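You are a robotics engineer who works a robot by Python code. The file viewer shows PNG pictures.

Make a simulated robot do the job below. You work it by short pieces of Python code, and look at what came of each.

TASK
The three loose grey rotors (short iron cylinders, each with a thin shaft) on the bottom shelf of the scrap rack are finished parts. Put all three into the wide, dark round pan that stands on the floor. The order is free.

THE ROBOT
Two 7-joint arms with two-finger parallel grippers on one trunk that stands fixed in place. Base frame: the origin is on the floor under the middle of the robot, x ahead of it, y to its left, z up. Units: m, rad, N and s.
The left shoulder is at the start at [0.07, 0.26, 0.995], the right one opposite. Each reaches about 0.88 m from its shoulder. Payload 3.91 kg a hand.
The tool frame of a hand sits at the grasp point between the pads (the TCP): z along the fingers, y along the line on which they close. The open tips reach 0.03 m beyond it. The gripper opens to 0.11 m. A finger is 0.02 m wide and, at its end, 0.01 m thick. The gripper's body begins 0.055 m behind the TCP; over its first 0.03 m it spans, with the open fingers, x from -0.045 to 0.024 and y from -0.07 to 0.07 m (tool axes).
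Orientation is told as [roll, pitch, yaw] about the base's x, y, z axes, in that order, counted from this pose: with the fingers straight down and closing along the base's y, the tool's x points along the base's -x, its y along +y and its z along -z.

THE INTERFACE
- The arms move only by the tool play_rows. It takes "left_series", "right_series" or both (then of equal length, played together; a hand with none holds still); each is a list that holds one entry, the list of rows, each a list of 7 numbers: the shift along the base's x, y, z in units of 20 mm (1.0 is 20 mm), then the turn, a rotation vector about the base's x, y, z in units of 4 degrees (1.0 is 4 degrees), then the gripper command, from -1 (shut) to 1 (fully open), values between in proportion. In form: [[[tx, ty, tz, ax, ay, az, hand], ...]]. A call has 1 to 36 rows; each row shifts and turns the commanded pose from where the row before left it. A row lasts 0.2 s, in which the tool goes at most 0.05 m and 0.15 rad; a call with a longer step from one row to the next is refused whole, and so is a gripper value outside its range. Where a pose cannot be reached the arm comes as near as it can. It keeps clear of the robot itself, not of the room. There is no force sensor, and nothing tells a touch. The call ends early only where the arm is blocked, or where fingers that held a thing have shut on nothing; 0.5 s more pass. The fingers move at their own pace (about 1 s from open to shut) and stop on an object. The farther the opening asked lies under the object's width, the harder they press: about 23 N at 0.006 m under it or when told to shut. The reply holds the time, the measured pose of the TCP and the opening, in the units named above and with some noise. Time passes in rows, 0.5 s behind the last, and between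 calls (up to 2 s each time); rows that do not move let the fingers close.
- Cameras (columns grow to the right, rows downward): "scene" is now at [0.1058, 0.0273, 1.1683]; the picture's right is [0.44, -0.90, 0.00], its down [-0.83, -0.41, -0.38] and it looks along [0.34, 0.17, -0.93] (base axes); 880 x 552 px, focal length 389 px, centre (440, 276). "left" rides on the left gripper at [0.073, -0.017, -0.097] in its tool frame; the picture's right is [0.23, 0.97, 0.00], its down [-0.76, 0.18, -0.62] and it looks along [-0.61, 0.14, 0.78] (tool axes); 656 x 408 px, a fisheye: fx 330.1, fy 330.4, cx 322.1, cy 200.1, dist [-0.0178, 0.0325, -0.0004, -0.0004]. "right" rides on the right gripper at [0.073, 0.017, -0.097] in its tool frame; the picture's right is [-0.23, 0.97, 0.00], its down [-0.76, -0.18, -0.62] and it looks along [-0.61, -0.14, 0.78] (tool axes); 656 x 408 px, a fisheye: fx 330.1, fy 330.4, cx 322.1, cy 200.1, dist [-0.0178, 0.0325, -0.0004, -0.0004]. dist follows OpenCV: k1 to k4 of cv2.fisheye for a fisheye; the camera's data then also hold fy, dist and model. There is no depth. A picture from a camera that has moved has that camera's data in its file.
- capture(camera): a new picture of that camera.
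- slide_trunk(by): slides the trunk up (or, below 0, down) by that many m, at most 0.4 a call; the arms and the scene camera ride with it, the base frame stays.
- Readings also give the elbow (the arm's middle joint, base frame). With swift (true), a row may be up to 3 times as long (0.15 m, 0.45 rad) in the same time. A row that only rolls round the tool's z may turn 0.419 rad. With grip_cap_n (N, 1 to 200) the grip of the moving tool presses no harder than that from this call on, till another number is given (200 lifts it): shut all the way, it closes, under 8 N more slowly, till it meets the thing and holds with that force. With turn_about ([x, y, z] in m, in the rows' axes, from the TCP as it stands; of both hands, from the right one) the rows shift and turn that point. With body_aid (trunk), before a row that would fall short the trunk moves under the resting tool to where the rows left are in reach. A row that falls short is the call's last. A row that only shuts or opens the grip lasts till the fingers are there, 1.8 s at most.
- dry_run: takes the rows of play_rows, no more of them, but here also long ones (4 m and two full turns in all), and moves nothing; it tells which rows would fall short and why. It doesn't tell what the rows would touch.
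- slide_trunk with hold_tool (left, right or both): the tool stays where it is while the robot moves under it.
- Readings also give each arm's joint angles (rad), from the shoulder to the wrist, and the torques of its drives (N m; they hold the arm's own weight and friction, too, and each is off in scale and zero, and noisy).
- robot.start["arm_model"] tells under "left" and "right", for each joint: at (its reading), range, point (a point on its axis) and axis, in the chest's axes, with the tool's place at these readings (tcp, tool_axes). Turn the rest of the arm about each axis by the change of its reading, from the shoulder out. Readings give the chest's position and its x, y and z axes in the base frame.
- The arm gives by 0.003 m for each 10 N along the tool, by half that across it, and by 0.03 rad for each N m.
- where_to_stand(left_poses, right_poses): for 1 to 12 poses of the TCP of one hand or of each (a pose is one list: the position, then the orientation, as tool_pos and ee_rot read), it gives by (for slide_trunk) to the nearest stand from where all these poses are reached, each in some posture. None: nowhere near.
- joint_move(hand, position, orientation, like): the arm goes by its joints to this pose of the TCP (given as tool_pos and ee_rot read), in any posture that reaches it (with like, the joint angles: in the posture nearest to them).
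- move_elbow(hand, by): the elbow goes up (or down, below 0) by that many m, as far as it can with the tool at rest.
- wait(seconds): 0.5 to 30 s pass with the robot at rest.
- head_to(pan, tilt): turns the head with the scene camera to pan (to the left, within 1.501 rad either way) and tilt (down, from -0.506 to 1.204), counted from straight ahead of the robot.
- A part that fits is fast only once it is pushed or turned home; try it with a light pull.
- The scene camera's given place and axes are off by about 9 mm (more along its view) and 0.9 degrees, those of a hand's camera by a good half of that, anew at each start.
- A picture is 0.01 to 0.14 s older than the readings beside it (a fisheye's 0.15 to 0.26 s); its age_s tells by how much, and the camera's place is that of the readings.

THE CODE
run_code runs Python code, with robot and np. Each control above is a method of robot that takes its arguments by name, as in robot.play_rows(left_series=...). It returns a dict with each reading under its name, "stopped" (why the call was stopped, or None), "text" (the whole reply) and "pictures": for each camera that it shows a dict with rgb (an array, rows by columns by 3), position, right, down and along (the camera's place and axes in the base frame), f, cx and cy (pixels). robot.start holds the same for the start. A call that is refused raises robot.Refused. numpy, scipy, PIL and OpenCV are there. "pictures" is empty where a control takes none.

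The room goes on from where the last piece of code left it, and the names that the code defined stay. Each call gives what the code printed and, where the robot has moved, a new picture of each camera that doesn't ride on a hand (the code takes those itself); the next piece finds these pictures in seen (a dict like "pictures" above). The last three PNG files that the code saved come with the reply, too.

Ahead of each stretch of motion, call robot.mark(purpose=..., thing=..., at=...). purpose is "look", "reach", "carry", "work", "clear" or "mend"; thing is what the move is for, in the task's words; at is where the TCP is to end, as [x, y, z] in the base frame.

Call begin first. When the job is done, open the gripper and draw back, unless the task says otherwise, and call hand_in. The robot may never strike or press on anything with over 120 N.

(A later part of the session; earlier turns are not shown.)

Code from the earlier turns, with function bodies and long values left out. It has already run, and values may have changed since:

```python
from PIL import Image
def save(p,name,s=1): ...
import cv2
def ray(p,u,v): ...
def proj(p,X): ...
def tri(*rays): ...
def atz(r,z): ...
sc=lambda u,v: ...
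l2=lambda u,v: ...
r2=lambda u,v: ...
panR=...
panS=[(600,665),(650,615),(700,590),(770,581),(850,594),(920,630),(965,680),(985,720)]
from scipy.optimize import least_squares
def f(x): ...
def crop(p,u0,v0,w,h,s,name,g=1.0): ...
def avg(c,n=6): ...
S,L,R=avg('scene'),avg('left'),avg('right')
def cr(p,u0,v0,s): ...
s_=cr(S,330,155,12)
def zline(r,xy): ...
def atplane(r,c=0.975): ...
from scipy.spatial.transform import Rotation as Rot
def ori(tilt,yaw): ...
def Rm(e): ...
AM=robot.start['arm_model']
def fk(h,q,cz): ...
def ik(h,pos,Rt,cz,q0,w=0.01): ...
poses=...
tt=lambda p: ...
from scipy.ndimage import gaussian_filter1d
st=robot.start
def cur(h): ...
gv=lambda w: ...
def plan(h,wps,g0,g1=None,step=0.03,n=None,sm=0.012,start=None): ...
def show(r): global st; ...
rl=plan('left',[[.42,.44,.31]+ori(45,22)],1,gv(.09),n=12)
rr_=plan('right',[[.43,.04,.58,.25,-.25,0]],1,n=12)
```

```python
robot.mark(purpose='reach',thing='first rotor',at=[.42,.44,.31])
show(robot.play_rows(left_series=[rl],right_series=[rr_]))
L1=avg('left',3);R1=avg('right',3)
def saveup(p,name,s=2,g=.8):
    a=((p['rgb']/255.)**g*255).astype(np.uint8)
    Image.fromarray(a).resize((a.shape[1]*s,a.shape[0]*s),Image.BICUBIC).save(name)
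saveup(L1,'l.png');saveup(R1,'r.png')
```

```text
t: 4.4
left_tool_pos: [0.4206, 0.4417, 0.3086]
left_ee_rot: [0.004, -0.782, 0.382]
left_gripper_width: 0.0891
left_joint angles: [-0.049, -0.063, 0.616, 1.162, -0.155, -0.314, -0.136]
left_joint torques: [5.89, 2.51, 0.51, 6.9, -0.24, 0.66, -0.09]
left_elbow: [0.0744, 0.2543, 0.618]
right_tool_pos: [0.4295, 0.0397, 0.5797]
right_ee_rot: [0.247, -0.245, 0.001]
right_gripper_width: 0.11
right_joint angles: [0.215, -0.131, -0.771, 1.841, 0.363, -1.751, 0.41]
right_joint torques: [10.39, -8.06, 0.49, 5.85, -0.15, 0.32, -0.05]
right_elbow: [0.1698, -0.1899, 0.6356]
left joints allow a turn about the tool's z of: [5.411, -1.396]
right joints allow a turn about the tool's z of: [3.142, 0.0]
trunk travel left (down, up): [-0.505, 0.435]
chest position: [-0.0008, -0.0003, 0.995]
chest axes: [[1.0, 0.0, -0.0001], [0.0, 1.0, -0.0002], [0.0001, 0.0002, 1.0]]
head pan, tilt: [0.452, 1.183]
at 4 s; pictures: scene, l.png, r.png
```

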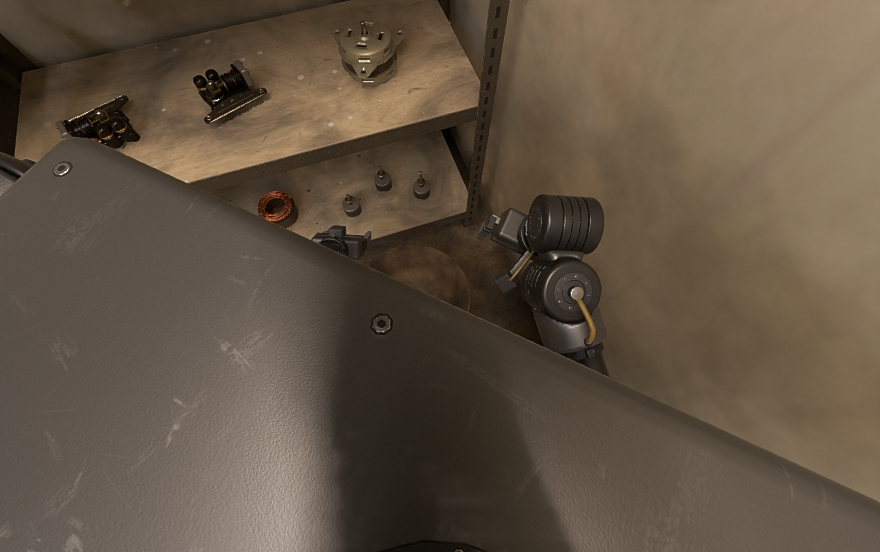

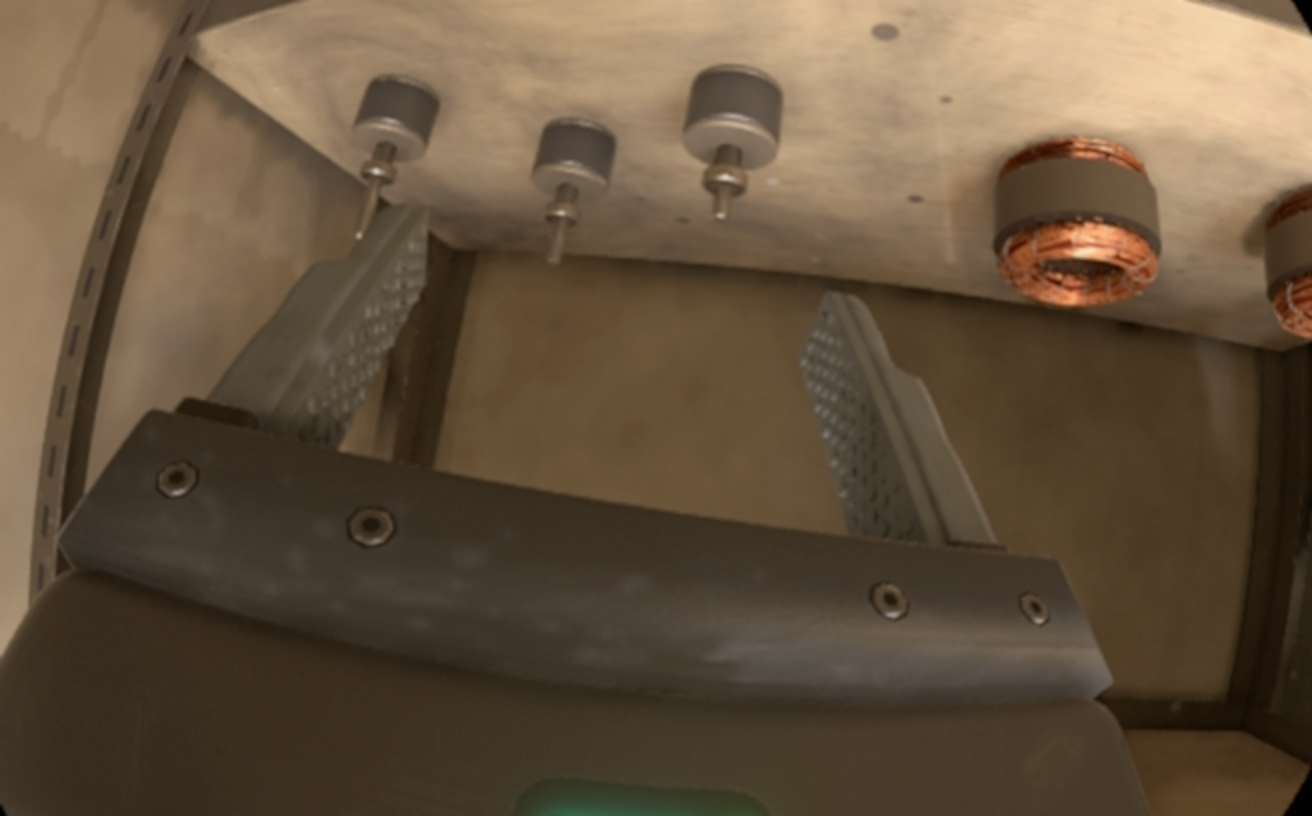

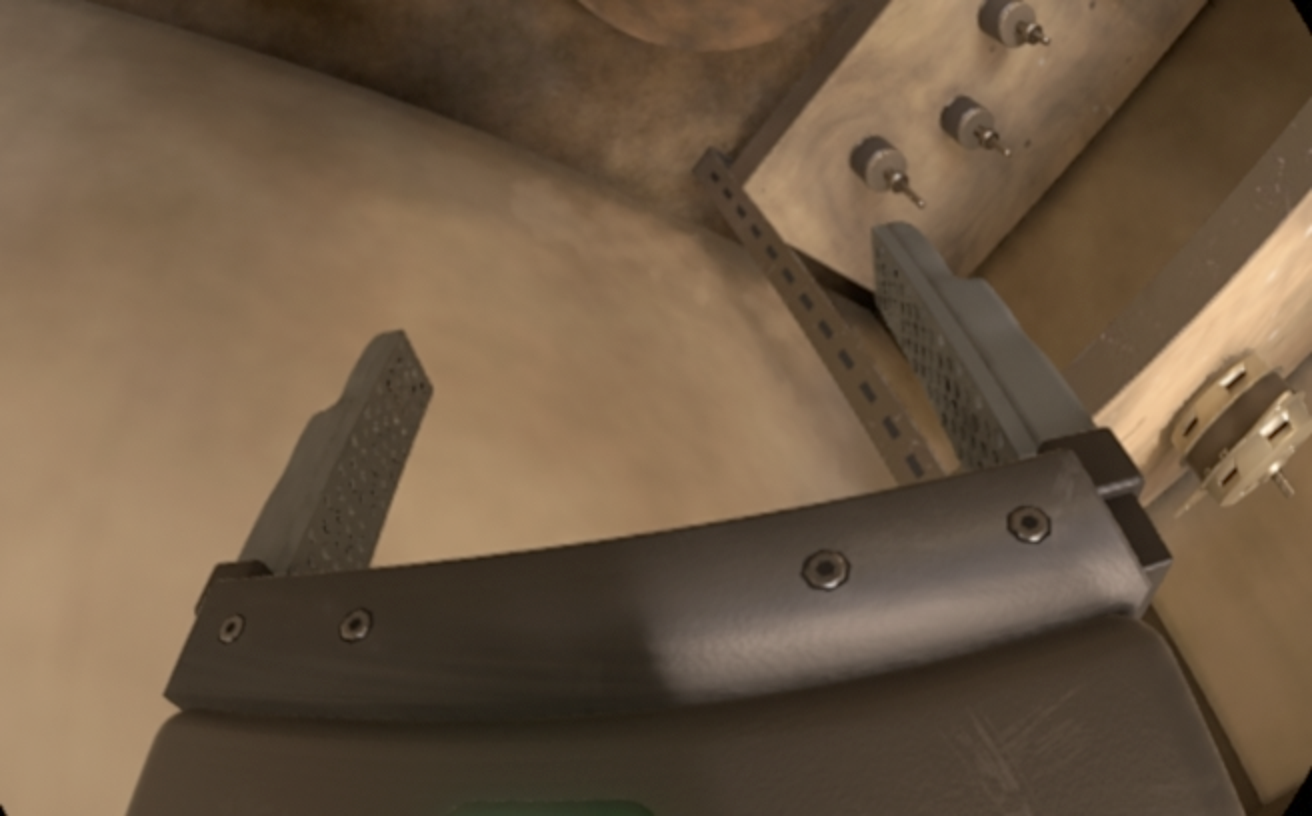

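```python
q=np.array(st['right_joint angles'])
p0,e0=cur('right')
rv=(Rot.from_euler('xyz',[0,0,0])*Rot.from_euler('xyz',e0).inv()).as_rotvec()
for xy in ([.17,-.19],[.22,-.24],[.14,-.16]):
    rows=[[*((np.array([.3,-.2,.42])-p0)/.02).tolist(),*(np.degrees(rv)/4).tolist(),-1],[(xy[0]-.3)/.02,(xy[1]+.2)/.02,-1,0,0,0,-1]]+[[0,0,-.5,0,0,0,-1]]*22
    print(xy,robot.dry_run(right_series=[rows])['text'])
for dq in (0,.15,.3,.45):
    qq,er,pts=ik('right',p0,Rm(e0),.995,q+np.array([dq*.7,dq*.7,-dq,0,0,0,0]),.003);print(qq,pts[3],tt(pts[3]),np.hypot(*pts[3][:2]))
l1=cr(L1,0,0,2);r1=cr(R1,0,0,2)
print('A',tri(l1(720,215),r1(1046,41),s_(210,485)),'B',tri(l1(553,261),r1(1007,153),s_(597,148)),'C',tri(l1(360,236),r1(921,204),s_(1082,210)))
print('wall',atz(r1(130,0),0),atz(r1(450,120),0),atz(r1(680,220),0))
```

```text
[0.17, -0.19] right hand would fall short: row 14, 15, 16, 17, 18, 19, 20, 21, 22, 23, 24 (row 14: the arm would meet the robot's body; short by 0.006 m and 0.0 rad; no clear posture reaches the last pose from here; with body_aid the robot looks for a place from which the rows are in reach)
[0.22, -0.24] right hand would fall short: row 14, 15, 16, 17, 18, 19, 20, 21, 22, 23, 24 (row 14: the arm would meet the robot's body; short by 0.007 m and 0.0 rad; no clear posture reaches the last pose from here; with body_aid the robot looks for a place from which the rows are in reach)
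[0.14, -0.16] right hand would fall short: row 14, 15, 16, 17, 18, 19, 20, 21, 22, 23, 24 (row 14: the arm would meet the robot's body; short by 0.007 m and 0.0 rad; no clear posture reaches the last pose from here; with body_aid the robot looks for a place from which the rows are in reach)
[ 0.212 -0.131 -0.771  1.837  0.363 -1.744  0.409] [ 0.17  -0.189  0.636] 0.254 0.25457466493213965
[ 0.224 -0.123 -0.797  1.834  0.426 -1.747  0.376] [ 0.174 -0.192  0.636] 0.259 0.25892317333146886
[ 0.237 -0.115 -0.823  1.831  0.489 -1.749  0.342] [ 0.178 -0.194  0.637] 0.263 0.26330020627622636
[ 0.25  -0.108 -0.849  1.828  0.552 -1.753  0.309] [ 0.182 -0.196  0.638] 0.268 0.26771318051736603
A (array([0.585, 0.568, 0.182]), [0.0019, 0.0029, 0.0029]) B (array([0.71 , 0.525, 0.194]), [0.0014, 0.0036, 0.0031]) C (array([0.739, 0.4  , 0.206]), [0.0021, 0.0041, 0.0033])
wall [ 0.355 -0.275  0.   ] [ 0.614 -0.031  0.   ] [0.84  0.193 0.   ]
at 4 s; pictures: scene
```

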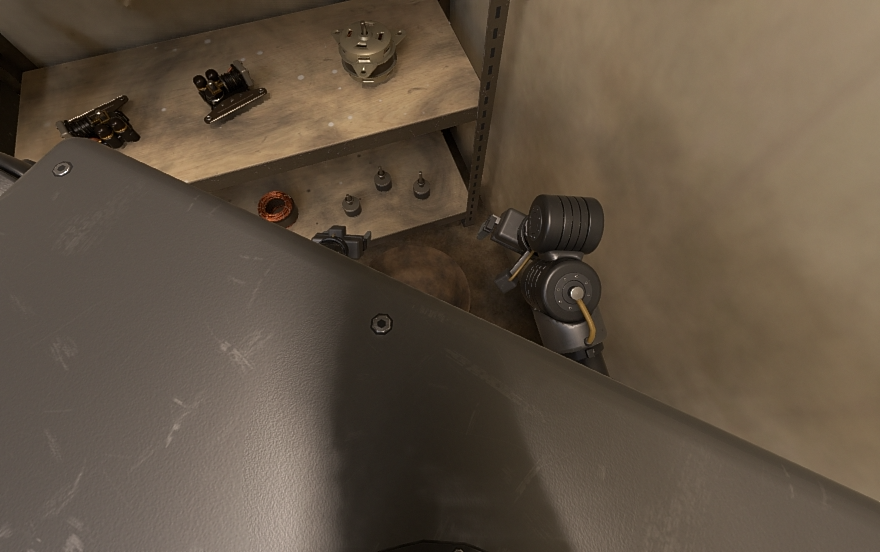

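```python
def ikz(h,pos,Rt,cz,q0,ez):
    rg=np.array(AM[h]['range'])
    def f(q):
        p,Rr,pts=fk(h,q,cz)
        return np.r_[p-pos,0.3*Rot.from_matrix(Rr@Rt.T).as_rotvec(),pts[3][2]-ez]
    s=least_squares(f,q0,bounds=(rg[:,0],rg[:,1]))
    return s.x,np.linalg.norm(s.fun),fk(h,s.x,cz)[2]
qq=q
for ez in (.64,.645,.65,.655,.66,.67):
    qq,er,pts=ikz('right',p0,Rm(e0),.995,qq,ez);print(qq,round(er,4),pts[3],tt(pts[3]),pts[4])
for tp,e in [([.47,.05,.62],[.25,-.25,0]),([.45,.04,.60],[.15,-.2,0]),([.46,.04,.61],[.15,-.3,0]),([.45,.03,.60],[.1,-.25,0])]:
    qq,er,pts=ik('right',np.array(tp),Rm(e),.995,q,.003)
    print(tp,qq,round(er,4),'elb',pts[3],'w',pts[4],pts[5],'t',tt(pts[3]),tt(pts[4]),tt(pts[5]),tt(tp))
```

```text
[ 0.274 -0.097 -0.894  1.82   0.662 -1.76   0.25 ] 0.0 [ 0.19  -0.199  0.64 ] 0.275 [ 0.318 -0.022  0.722]
[ 0.324 -0.079 -0.981  1.803  0.871 -1.778  0.141] 0.0 [ 0.206 -0.205  0.645] 0.29 [ 0.316 -0.013  0.723]
[ 0.367 -0.069 -1.048  1.786  1.026 -1.796  0.061] 0.0 [ 0.219 -0.207  0.65 ] 0.302 [ 0.316 -0.007  0.723]
[ 0.405 -0.061 -1.104  1.771  1.152 -1.816 -0.002] 0.0 [ 0.231 -0.209  0.655] 0.311 [ 0.316 -0.002  0.723]
[ 0.44  -0.056 -1.153  1.756  1.259 -1.836 -0.053] 0.0 [ 0.241 -0.211  0.66 ] 0.32 [0.317 0.002 0.722]
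[ 0.503 -0.048 -1.241  1.729  1.432 -1.877 -0.129] 0.0 [ 0.26  -0.213  0.67 ] 0.335 [0.319 0.008 0.721]
[0.47, 0.05, 0.62] [ 0.326 -0.202 -0.707  1.776  0.357 -1.816  0.376] 0.0 elb [ 0.21  -0.164  0.655] w [ 0.363 -0.019  0.757] [0.424 0.003 0.798] t 0.265 0.27 0.298 0.297
[0.45, 0.04, 0.6] [ 0.341 -0.146 -0.804  1.766  0.352 -1.877  0.483] 0.0 elb [ 0.214 -0.183  0.653] w [ 0.354 -0.019  0.743] [0.413 0.012 0.784] t 0.281 0.264 0.284 0.29
[0.46, 0.04, 0.61] [ 0.372 -0.102 -0.866  1.8    0.345 -1.824  0.54 ] 0.0 elb [ 0.224 -0.198  0.654] w [ 0.35  -0.024  0.747] [0.405 0.012 0.789] t 0.299 0.264 0.278 0.297
[0.45, 0.03, 0.6] [ 0.371 -0.088 -0.879  1.794  0.338 -1.878  0.564] 0.0 elb [ 0.224 -0.203  0.653] w [ 0.349 -0.026  0.741] [0.403 0.011 0.783] t 0.302 0.265 0.277 0.297
at 4 s; pictures: none, as the robot has not moved
```

```python
robot.mark(purpose='reach',thing='first rotor',at=[.42,.44,.31])
r=robot.move_elbow(hand='right',by=0.018);print(r['stopped'],r['right_elbow'])
if r['right_elbow'][2]>0.645 and tt(r['right_elbow'])<0.34:
    show(robot.slide_trunk(by=-0.315,hold_tool='left'))
    R2=avg('right',3);saveup(R2,'r.png')
else: show(r)
```

```text
None [0.2189, -0.2089, 0.6469]
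t: 10.0
left_tool_pos: [0.4209, 0.4413, 0.3089]
left_ee_rot: [0.001, -0.784, 0.385]
left_gripper_width: 0.0891
left_joint angles: [-0.117, -0.122, 0.679, 2.119, -0.494, -1.148, 0.223]
left_joint torques: [5.14, 3.33, 0.73, 7.92, 0.12, 0.64, -0.03]
left_elbow: [0.0509, 0.2351, 0.3566]
left hand out of reach, approached as far as the arm can: row 1
right_tool_pos: [0.4289, 0.0398, 0.3254]
right_ee_rot: [0.248, -0.247, 0.002]
right_gripper_width: 0.11
right_joint angles: [0.37, -0.066, -1.049, 1.794, 1.018, -1.801, 0.072]
right_joint torques: [12.4, -6.51, 2.22, 5.94, -0.17, 0.11, -0.13]
right_elbow: [0.2173, -0.2097, 0.3936]
trunk travel left (down, up): [-0.248, 0.692]
chest position: [0.0006, -0.0013, 0.7379]
chest axes: [[1.0, 0.0, -0.0001], [0.0, 1.0, -0.0001], [0.0001, 0.0001, 1.0]]
head pan, tilt: [0.452, 1.183]
at 10 s; pictures: scene, r.png
```

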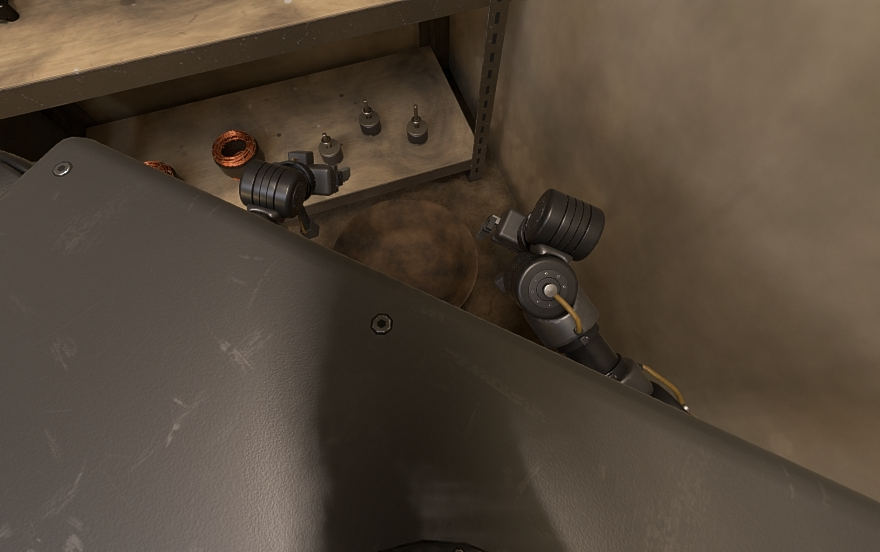

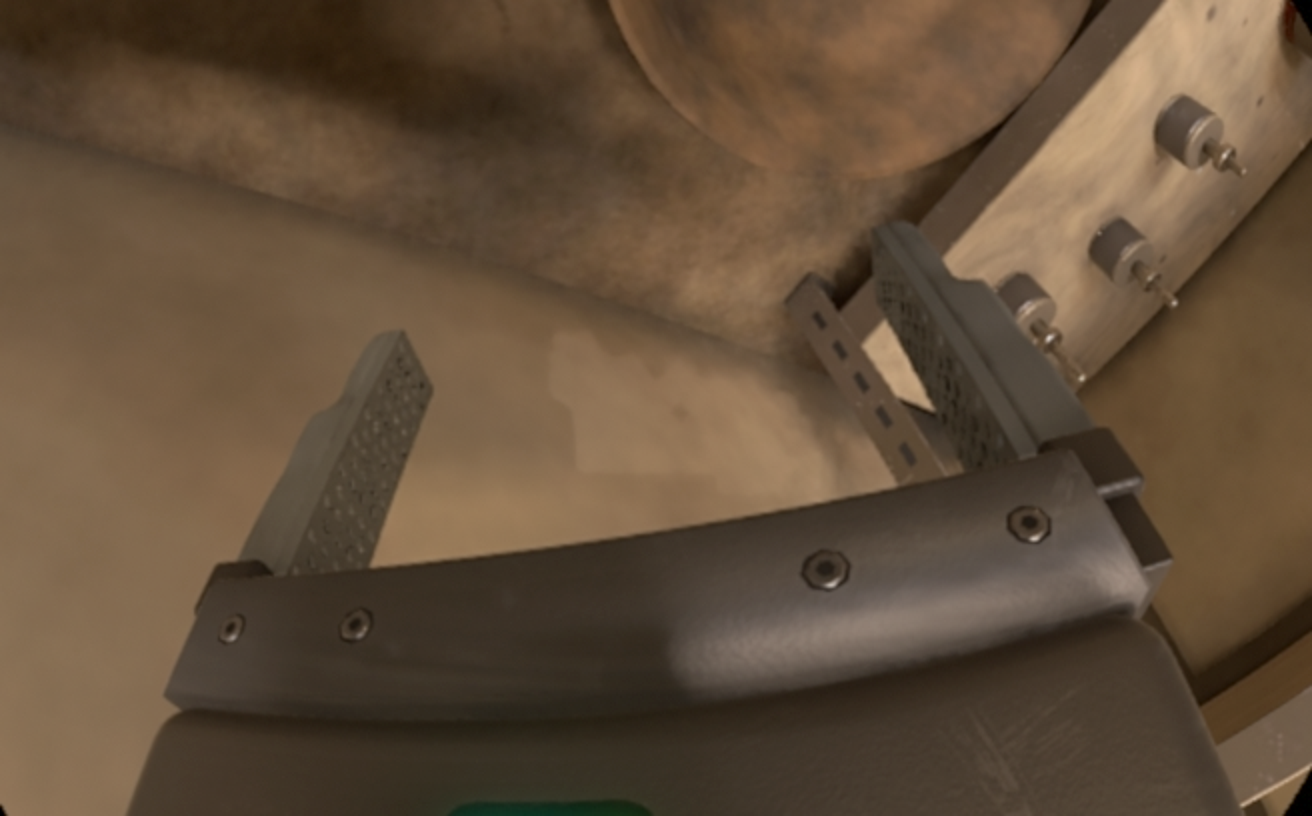

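```python
def longrows(h,wps,g=0.6):
    p,e=cur(h);rows=[]
    for w in wps:
        w=np.array(w,float)
        rv=(Rot.from_euler('xyz',w[3:])*Rot.from_euler('xyz',e).inv()).as_rotvec()
        rows.append([*((w[:3]-p)/.02).tolist(),*(np.degrees(rv)/4).tolist(),g]);p,e=w[:3],w[3:]
    return rows
def dry(wps): print(robot.dry_run(left_series=[longrows('left',wps)])['text'])
gA=[.574,.561,.14]+ori(45,30);gB=[.698,.519,.14]+ori(45,25);gC=[.727,.396,.14]+ori(45,12)
dry([gA,[.45,.33,.17]+ori(45,10),[.44,.33,.04]+ori(45,10)])
dry([gA,[.45,.33,.17]+ori(45,25),[.44,.33,.04]+ori(45,25)])
dry([gA,[.47,.27,.17]+ori(45,0),[.47,.27,.04]+ori(45,0)])
dry([gA,[.45,.22,.17]+ori(45,-20),[.44,.20,.04]+ori(45,-20)])
dry([gA,gB]);dry([gA,gC])
dry([[.42,.44,.37]+ori(45,22)])
dry([[.40,.42,.31]+ori(45,22)])
S2=avg('scene',4)
crop(S2,300,170,210,160,6,'s.png',.6)
crop(L,110,0,270,220,5,'l.png',.7)
```

```text
every row is in reach
every row is in reach
every row is in reach
every row is in reach
left hand would fall short: row 2 (row 2: the arm is stretched; short by 0.044 m and 0.035 rad; the last pose is in reach with the trunk moved by -0.15 m; with body_aid the robot looks for a place from which the rows are in reach)
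left hand would fall short: row 2 (row 2: the arm is stretched; short by 0.048 m and 0.07 rad; the last pose is in reach with the trunk moved by -0.15 m; with body_aid the robot looks for a place from which the rows are in reach)
every row is in reach
every row is in reach
at 10 s; pictures: scene, s.png, l.png
```

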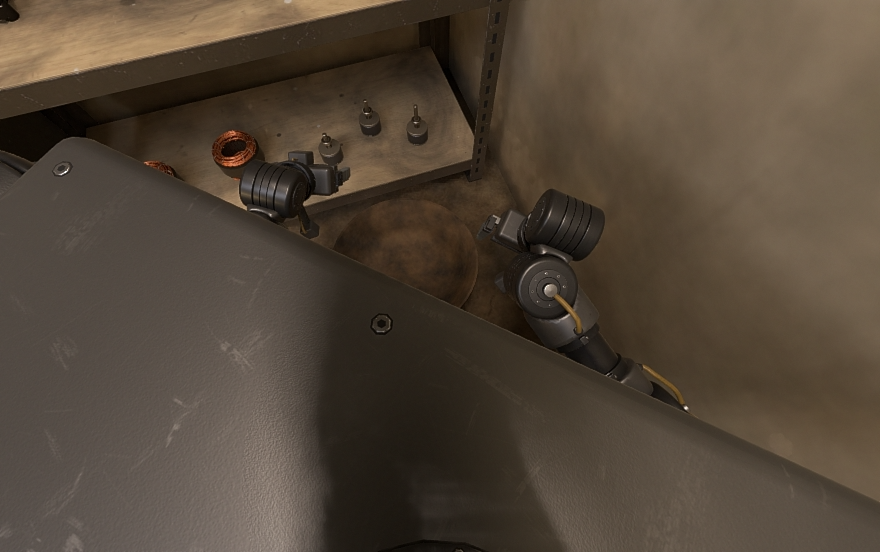

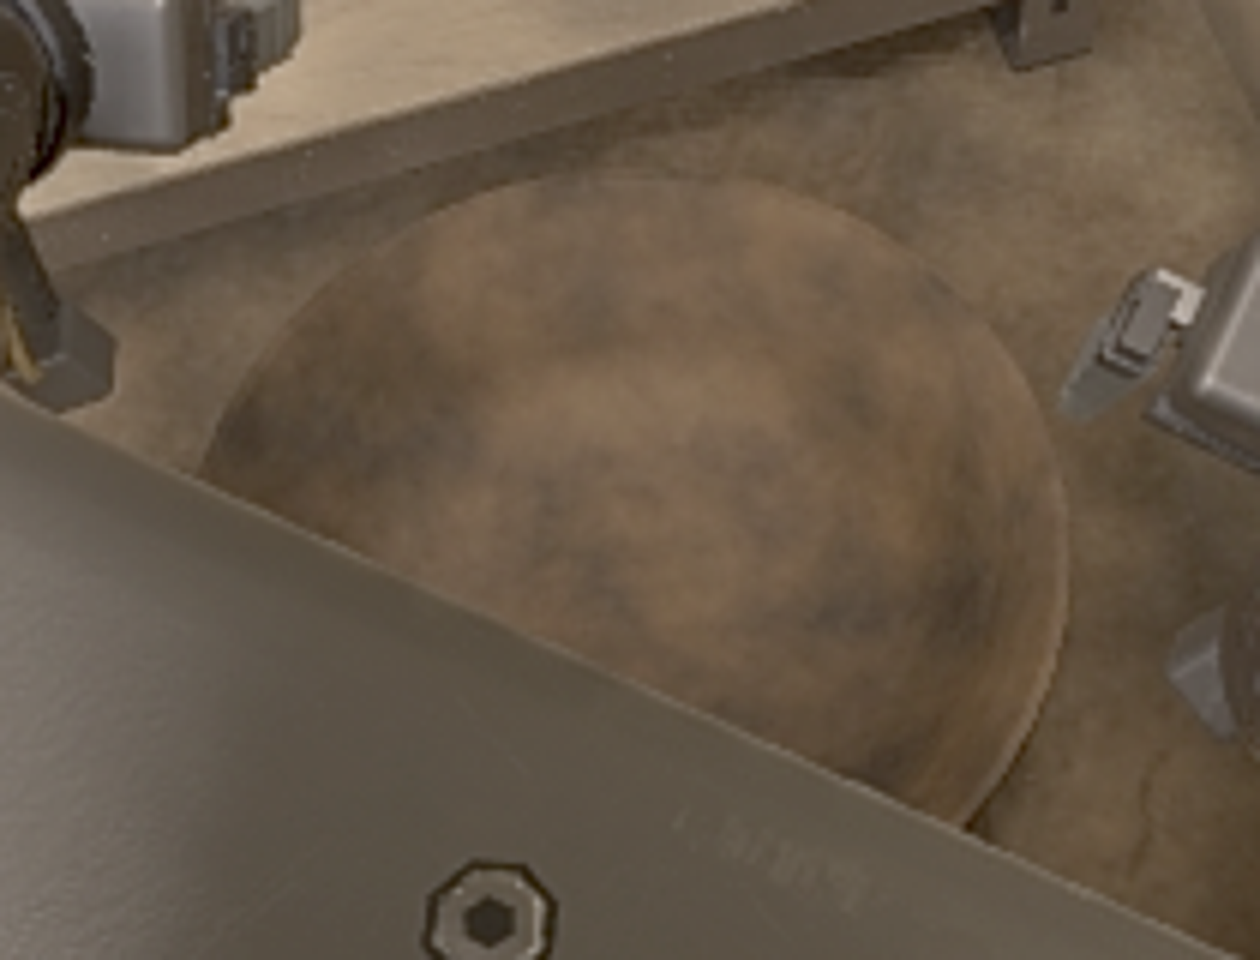

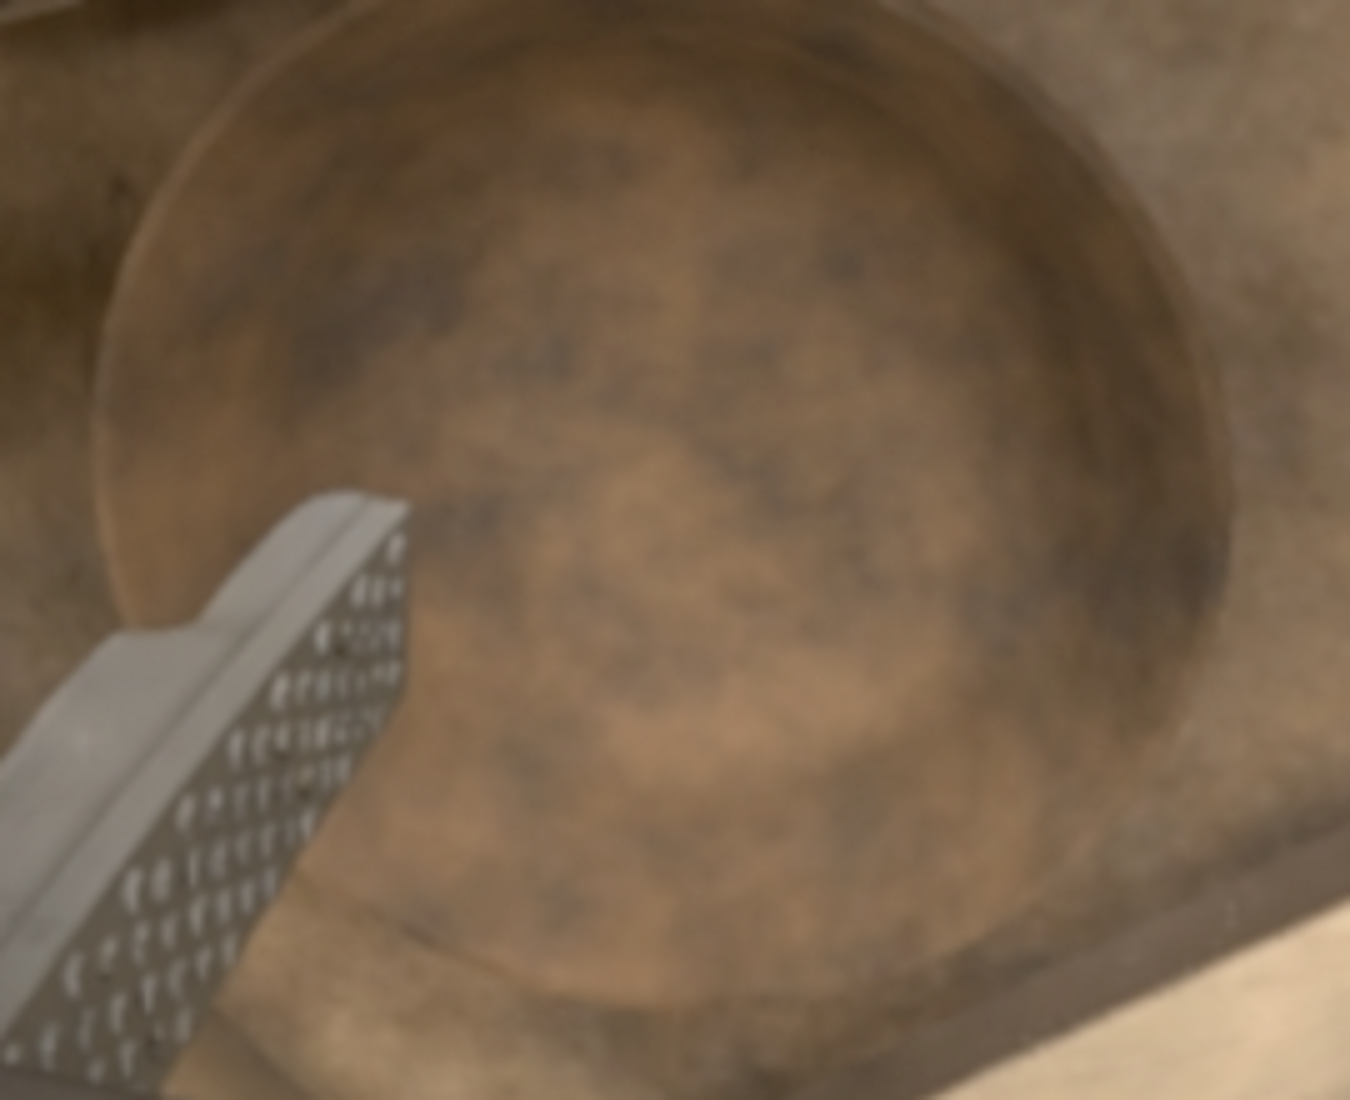

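```python
for dz in (.06,.075,.09,.105):
    for g in (gB,gC):
        g2=list(g);g2[2]+=dz;print(dz,end=' ');dry([[.5,.4,.25]+ori(45,20),g2])
s2=cr(S2,0,0,1);rr2=cr(R2,0,0,2)
crop(S2,305,85,135,90,10,'s.png',.7)
crop(L1,160,20,250,125,6,'l.png',.8)
```

```text
0.06 every row is in reach
0.06 every row is in reach
0.075 every row is in reach
0.075 every row is in reach
0.09 every row is in reach
0.09 every row is in reach
0.105 every row is in reach
0.105 every row is in reach
at 10 s; pictures: scene, s.png, l.png
```

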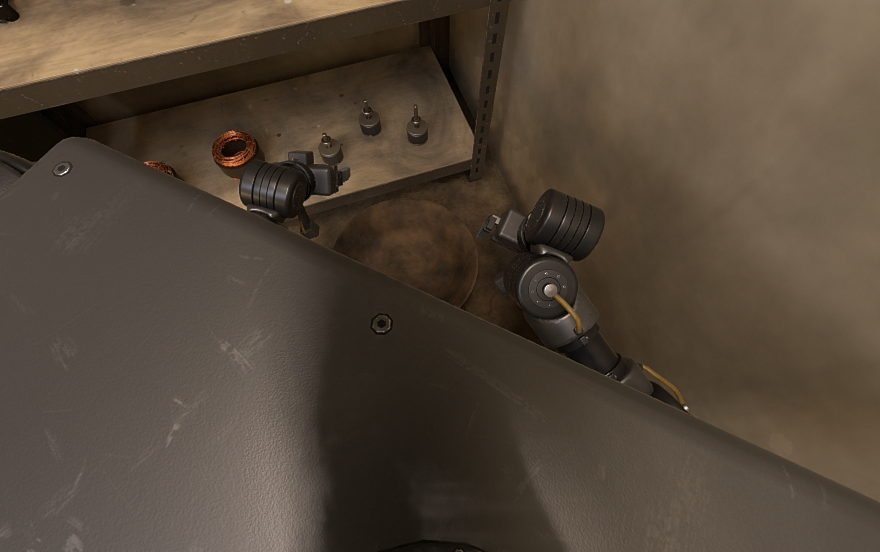

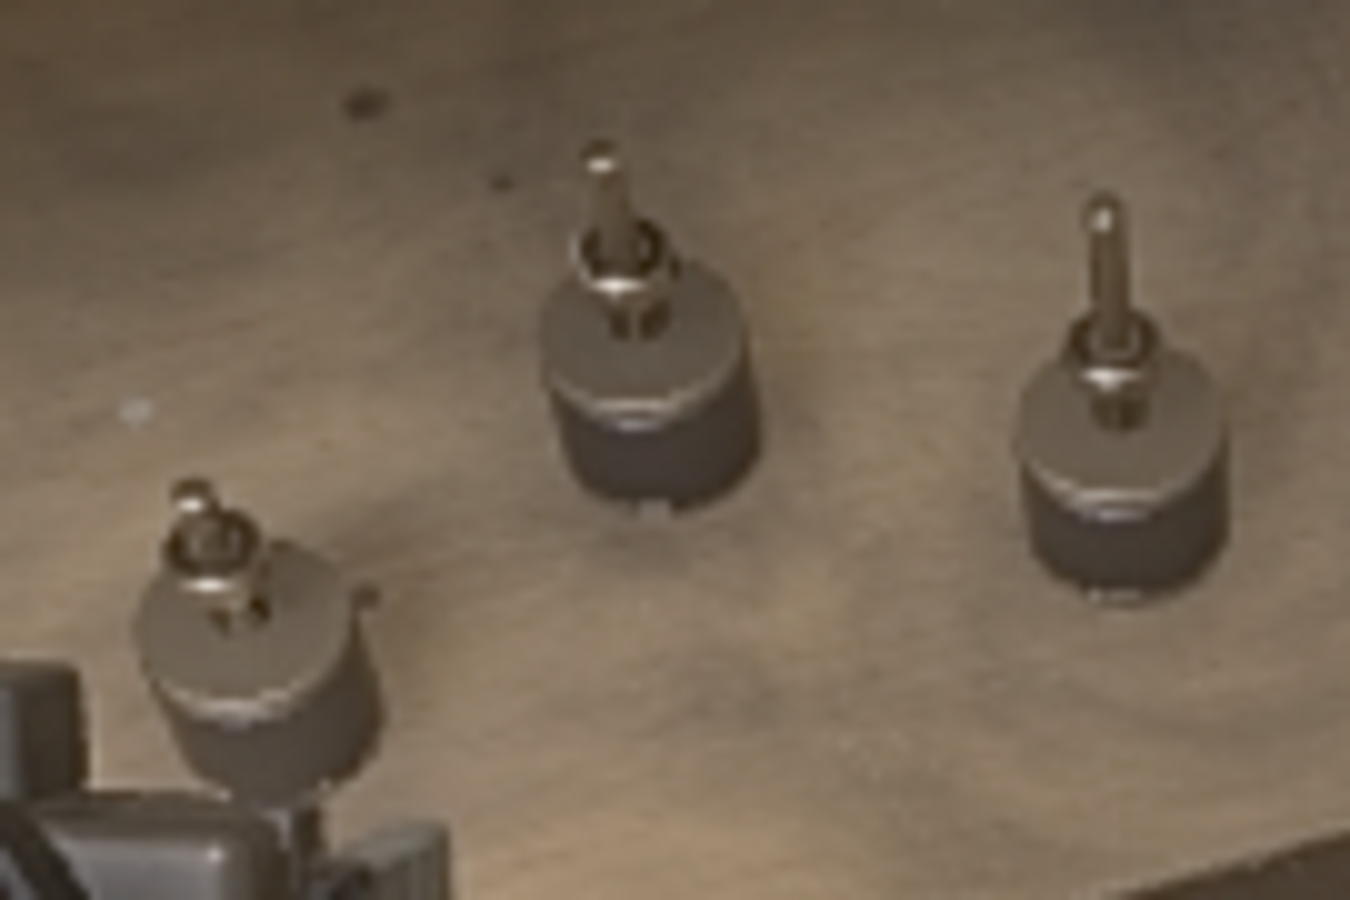

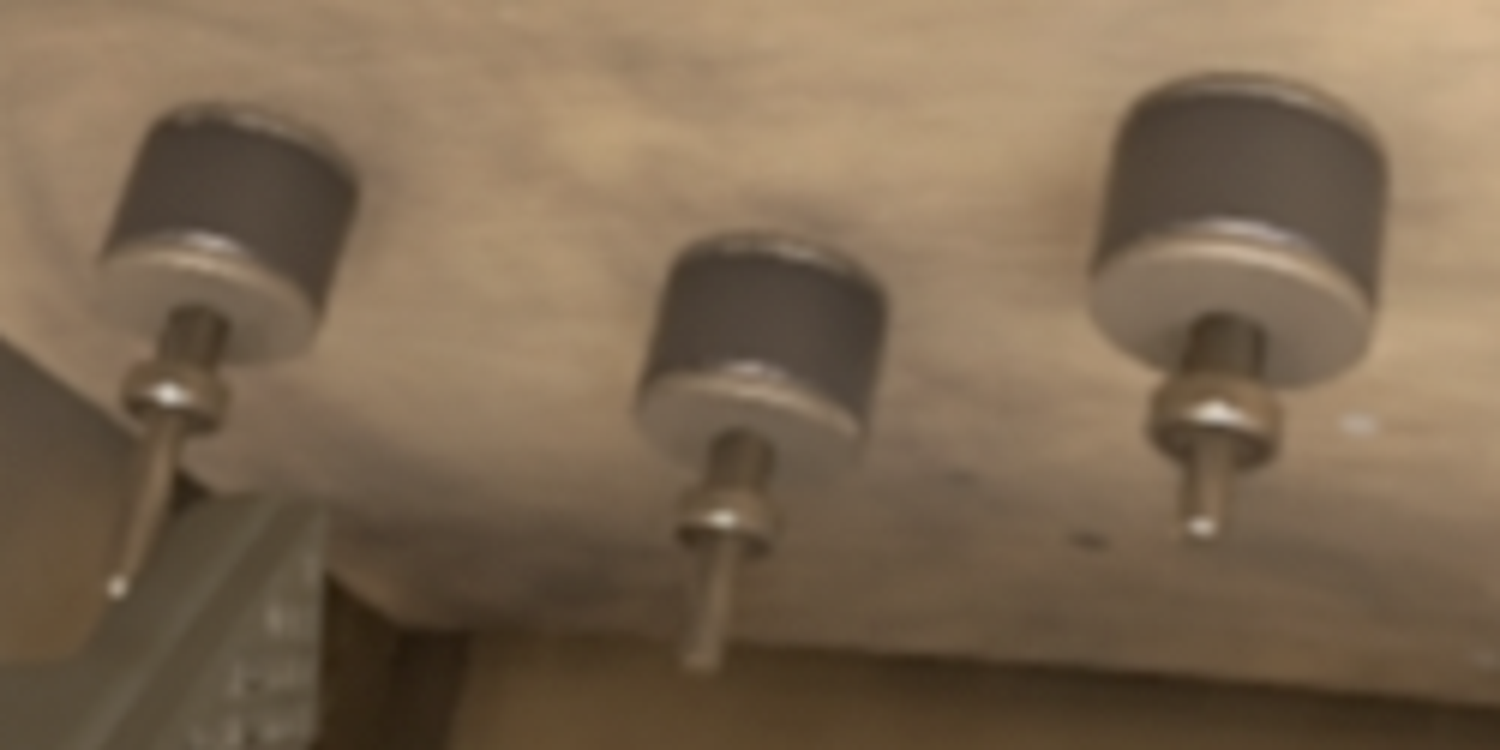

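```python
def px(u0,v0,s,u,v): return (u0+(u+.5)/s-.5,v0+(v+.5)/s-.5)
def corr(p,c):
    M=np.array([p['right'],p['down'],p['along']]).T
    q=dict(p);q['position']=p['position']+M@c[:3];M2=M@Rot.from_rotvec(c[3:]).as_matrix()
    q['right'],q['down'],q['along']=M2.T;return q
obs=[]
def add(p,ci,fr,d,w=1):
    for k,(u,v) in d.items(): obs.append((p,ci,k,np.array(px(*fr,u,v)),w))
add(S,0,(330,155,12),dict(At=(250,583),Bt=(630,281),Ct=(1098,376),As=(210,485),Bs=(597,148),Cs=(1082,210),w=(128,337),d1=(345,8),d2=(483,92),d3=(360,528)))
add(S2,0,(305,85,10),dict(At=(245,622),Bt=(643,332),Ct=(1120,422),As=(192,492),Bs=(600,154),Cs=(1102,206),w=(135,410),d1=(365,103),d2=(500,182),d3=(365,597)))
add(L,1,(360,210,12),dict(At=(447,485),w=(735,665)))
add(L1,1,(160,20,6),dict(At=(1230,320),Bt=(748,440),Ct=(205,312),As=(1200,533),Bs=(702,667),Cs=(115,593),w=(1357,424),d1=(1088,541),d2=(960,476)))
add(R,2,(560,140,9),dict(At=(650,317),Bt=(337,810),As=(783,452),Bs=(463,992),d1=(553,782),d3=(482,382)))
add(R1,2,(0,0,2),dict(As=(1046,41),Bs=(1007,153),Cs=(921,204)),.7)
add(R2,2,(0,0,2),dict(As=(1243,172),Bs=(1175,303),Cs=(1082,381)),.7)
add(S,0,(220,100,4),dict(d4=(451,536),d5=(354,362)));add(L1,1,(0,0,2),dict(d4=(885,32),d5=(915,199)));add(R,2,(0,0,2),dict(d4=(1275,228)));add(R2,2,(0,0,2),dict(d4=(1212,13)))
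rim=[(L,1,px(110,0,5,*q)) for q in [(92,420),(110,290),(190,145),(330,15),(930,10),(1080,130),(1190,290),(1235,480),(1215,660),(640,1008),(420,935),(300,875),(118,600)]]
rim+=[(R,2,px(0,0,2,*q)) for q in panR]+[(S,0,px(220,100,4,*q)) for q in panS]
rim+=[(S2,0,px(300,170,6,*q)) for q in [(200,465),(270,340),(420,217),(560,177),(760,182),(900,250),(1010,370),(1068,540),(1050,690),(970,822)]]
rim+=[(R2,2,px(0,0,2,*q)) for q in [(610,5),(650,82),(720,147),(850,180),(950,155),(1030,95),(1088,10)]]
def pts_of(x):
    d={}
    for i,k in enumerate('ABC'):
        d[k+'t']=np.r_[x[18+3*i:20+3*i],x[27]];d[k+'s']=x[18+3*i:21+3*i]
    for i,k in enumerate(['w','d1','d2','d3','d4','d5']): d[k]=np.r_[x[29+2*i:31+2*i],x[28]]
    return d
extra=[]
def res(x):
    c=x[:18].reshape(3,6);d=pts_of(x);r=[]
    for p,ci,k,uv,w in obs: r+=list((proj(corr(p,c[ci]),d[k])-uv)*w/0.7)
    for p,ci,uv in rim:
        o,dd=ray(corr(p,c[ci]),*uv);r.append((np.linalg.norm((o+dd*(x[43]-o[2])/dd[2])[:2]-x[41:43])-x[44])/.002)
    for f in extra: r+=list(f(x))
    r+=list((c/np.array([[.006,.006,.009]+[.01]*3,[.003,.003,.005]+[.006]*3,[.003,.003,.005]+[.006]*3])).ravel())
    return np.array(r)
x0=np.r_[np.zeros(18),.58,.565,.186,.70,.52,.2,.73,.4,.21,.143,.1,.65,.65,.78,.65,.78,.6,.63,.57,.48,.6,.58,.75,.403,.265,.09,.17]
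def solve(x0):
    s=least_squares(res,x0,loss='soft_l1',x_scale=.01);x=s.x
    sd=np.sqrt(np.diag(np.linalg.inv(s.jac.T@s.jac)))
    np.set_printoptions(precision=4)
    print('rms',np.sqrt(np.mean(s.fun**2)),'\n',x[:18].reshape(3,6),'\nrot',x[18:27].reshape(3,3),'top,shelf',x[27:29],'pan',x[41:],'\nsd',sd[18:29],sd[41:])
    return x
X=solve(x0)
c=X[:18].reshape(3,6)
for q in [(650,785),(850,760),(960,650),(985,450),(600,70),(400,250)]:
    P_=atz(ray(corr(L,c[1]),*px(110,0,5,*q)),.005);print(P_,np.linalg.norm(P_[:2]-X[41:43]))
for q in [(480,400),(650,350),(800,390),(920,520)]:
    P_=atz(ray(corr(S2,c[0]),*px(300,170,6,*q)),.005);print(P_,np.linalg.norm(P_[:2]-X[41:43]))
```

```text
rms 0.6284640397370466 
 [[ 0.0003 -0.002  -0.0095  0.0032  0.0007 -0.0006]
 [ 0.0019  0.0026 -0.0015 -0.0132 -0.0006 -0.0002]
 [ 0.0003 -0.001  -0.0037  0.0028 -0.0027  0.0126]] 
rot [[0.586  0.5702 0.1881]
 [0.7126 0.5286 0.1998]
 [0.7403 0.4019 0.2123]] top,shelf [0.1433 0.1043] pan [0.408  0.2671 0.0971 0.1722] 
sd [0.0021 0.0031 0.0022 0.0028 0.0032 0.0023 0.0029 0.0029 0.0022 0.0022 0.0026] [0.0024 0.0025 0.003  0.001 ]
[0.5488 0.2685 0.005 ] 0.14083580520036657
[0.5223 0.3415 0.005 ] 0.1364224555095815
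[0.4691 0.3722 0.005 ] 0.12161153615835316
[0.3937 0.3654 0.005 ] 0.09936192894635157
[0.2892 0.2217 0.005 ] 0.1271414471251394
[0.3569 0.1611 0.005 ] 0.11763324979688015
[0.4769 0.3853 0.005 ] 0.13685711750450602
[0.5322 0.3294 0.005 ] 0.13898908131757126
[0.5435 0.2601 0.005 ] 0.13570755142308055
[0.5092 0.185  0.005 ] 0.13031663409617136
at 10 s; pictures: none, as the robot has not moved
```

```python
dirv=lambda y:np.array([np.cos(np.radians(y)),np.sin(np.radians(y)),0])
def tp(xy,z,yaw,back=0.,tilt=45): return (np.r_[xy,z]-(0.008+back)*dirv(yaw)).tolist()+ori(tilt,yaw)
Axy=X[18:20]
pre=tp(Axy,.172,30,.06)
rows=plan('left',[pre],gv(.09))
print(len(rows),robot.dry_run(left_series=[rows])['text'])
robot.mark(purpose='reach',thing='first rotor',at=tp(Axy,.141,30)[:3])
show(robot.play_rows(left_series=[rows]))
def overlay(p,ci,name,s=2,rot='ABC',pan=False):
    q=corr(p,X[:18].reshape(3,6)[ci])
    a=cv2.resize(((p['rgb']/255.)**.8*255).astype(np.uint8),None,fx=s,fy=s,interpolation=cv2.INTER_CUBIC)
    def dot(P_,col=(0,255,0)):
        u=(proj(q,P_)+.5)*s-.5
        if np.all(np.abs(u)<5000): cv2.circle(a,(int(round(u[0])),int(round(u[1]))),1,col,-1)
    for k in rot:
        i='ABC'.index(k);c=X[18+3*i:21+3*i];dot(c,(255,0,0))
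        for t in np.linspace(0,2*np.pi,36):
            for z in X[27:29]: dot([c[0]+.026*np.cos(t),c[1]+.026*np.sin(t),z])
    if pan:
        for t in np.linspace(0,2*np.pi,90):
            dot([X[41]+X[44]*np.cos(t),X[42]+X[44]*np.sin(t),X[43]]);dot([X[41]+.125*np.cos(t),X[42]+.125*np.sin(t),.005],(255,255,0))
    p0,e0=cur('left');w=st['left_gripper_width']
    for sx in(-1,1):
        for sy in (-1,1):
            for z in np.linspace(0,.03,4): dot(p0+Rm(e0)@[.01*sx,w/2*sy,z],(0,255,255))
    Image.fromarray(a).save(name)
L2=avg('left',3);overlay(L2,1,'l.png')
```

```text
10 every row is in reach
t: 12.4
left_tool_pos: [0.5266, 0.5348, 0.1725]
left_ee_rot: [-0.007, -0.787, 0.527]
left_gripper_width: 0.0891
left_joint angles: [0.15, 0.08, 0.571, 1.293, -0.04, -0.677, -0.021]
left_joint torques: [11.48, 7.34, 0.76, 8.37, -0.18, 0.56, -0.04]
left_elbow: [0.1497, 0.3063, 0.3714]
right_tool_pos: [0.429, 0.0398, 0.3251]
right_ee_rot: [0.248, -0.247, 0.002]
right_gripper_width: 0.11
right_joint angles: [0.368, -0.066, -1.049, 1.794, 1.019, -1.799, 0.068]
right_joint torques: [11.21, -7.84, 2.49, 5.59, -0.25, 0.27, -0.11]
right_elbow: [0.2198, -0.2089, 0.3974]
left joints allow a turn about the tool's z of: [5.585, -5.236]
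trunk travel left (down, up): [-0.248, 0.692]
chest position: [0.0006, -0.0013, 0.738]
chest axes: [[1.0, 0.0, -0.0001], [0.0, 1.0, -0.0002], [0.0001, 0.0002, 1.0]]
head pan, tilt: [0.452, 1.183]
at 12 s; pictures: scene, l.png
```

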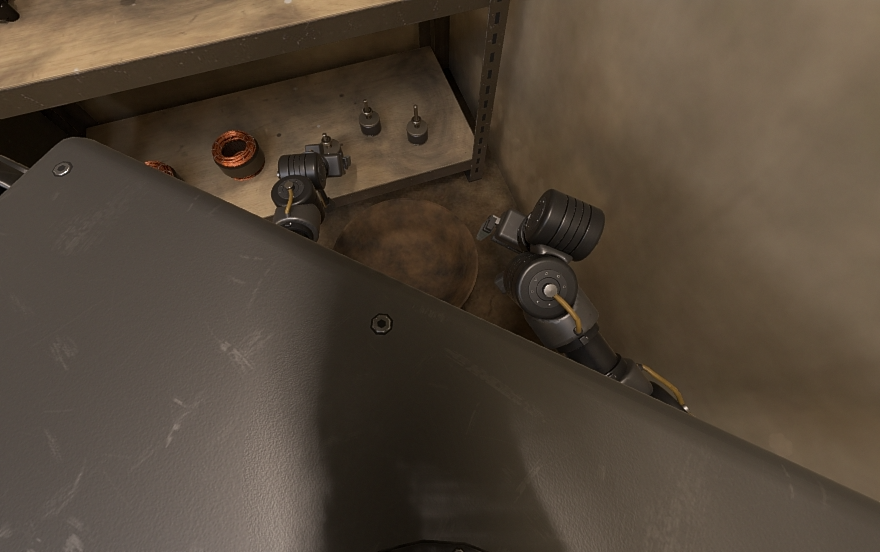

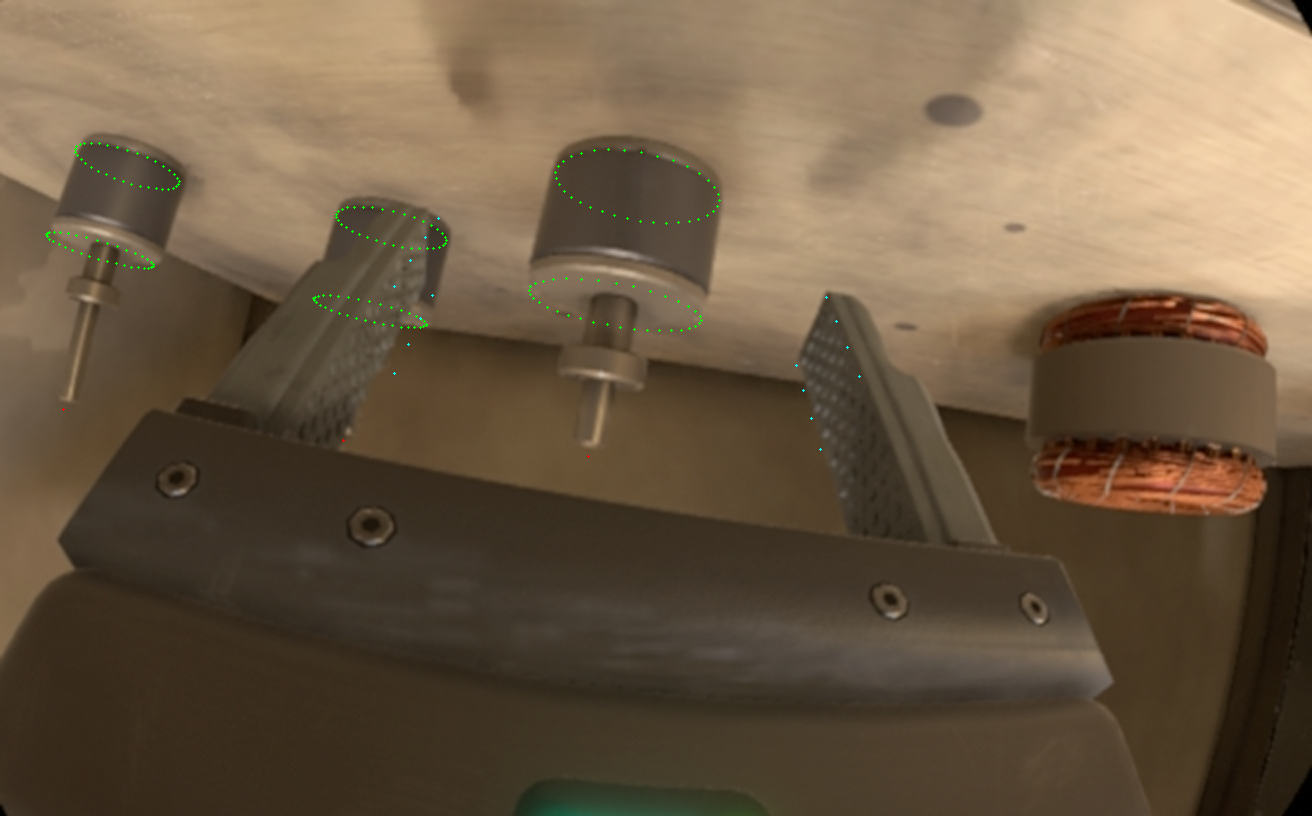

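```python
add(L2,1,(0,0,2),dict(At=(615,298),As=(588,446),Ct=(105,245),Cs=(69,401),d4=(953,110),d5=(905,327)),1.0)
p2,e2=cur('left');w2=st['left_gripper_width']
def fing(x):
    q=corr(L2,x[6:12]);r=[]
    for t,uv in [([.01,w2/2,.03],(826,292)),([-.01,w2/2,.03],(799,360)),([.01,-w2/2,.03],(430,210)),([-.01,-w2/2,.03],(426,283))]:
        r+=list((proj(q,p2+Rm(e2)@t)-np.array(px(0,0,2,*uv)))/2.)
    return r
extra.append(fing)
X=solve(X);overlay(L2,1,'l.png')
```

```text
rms 0.7375587147737448 
 [[ 0.0013  0.0012 -0.0111  0.0065 -0.0002 -0.0001]
 [ 0.0027  0.0056 -0.0013 -0.0056  0.0008 -0.0009]
 [-0.     -0.0017 -0.0032  0.0011 -0.0028  0.0121]] 
rot [[0.5879 0.5728 0.1863]
 [0.7155 0.531  0.1978]
 [0.7438 0.4039 0.2103]] top,shelf [0.1409 0.0984] pan [0.4087 0.2678 0.0946 0.1733] 
sd [0.0017 0.0013 0.0008 0.0022 0.0016 0.0014 0.0021 0.0012 0.0009 0.0008 0.0014] [0.0019 0.0012 0.0022 0.0009]
at 12 s; pictures: l.png
```

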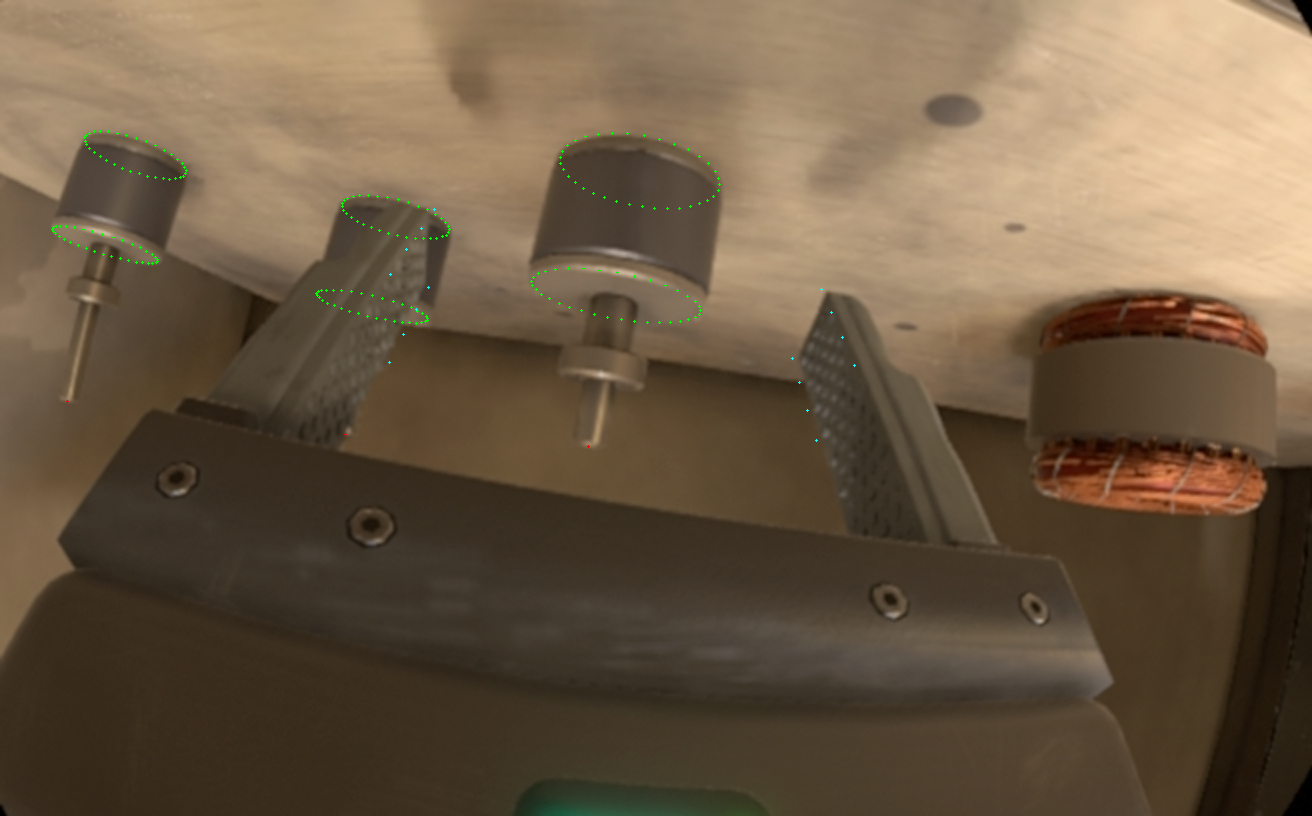

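```python
g=tp(X[18:20],.136,30)
rows=plan('left',[g],gv(.09),step=.025)+[[0,0,0,0,0,0,-1]]
robot.mark(purpose='reach',thing='first rotor',at=g[:3])
def brief(r):
    global st
    st=r
    print('stopped',r['stopped']);print('\n'.join(l for l in r['text'].split('\n') if not l.startswith(('right_','chest axes','head','trunk'))))
brief(robot.play_rows(left_series=[rows]))
L3=avg('left',2);overlay(L3,1,'l.png')
```

```text
stopped None
t: 15.2
left_tool_pos: [0.5818, 0.5705, 0.1341]
left_ee_rot: [0.005, -0.787, 0.516]
left_gripper_width: 0.0555
left_joint angles: [0.375, 0.213, 0.538, 0.784, -0.023, -0.424, -0.044]
left_joint torques: [14.97, 9.52, 0.71, 7.12, -0.07, 0.58, -0.06]
left_elbow: [0.2313, 0.3568, 0.4085]
left joints allow a turn about the tool's z of: [5.76, -5.236]
chest position: [0.0005, -0.0014, 0.7381]
at 15 s; pictures: scene, l.png
```

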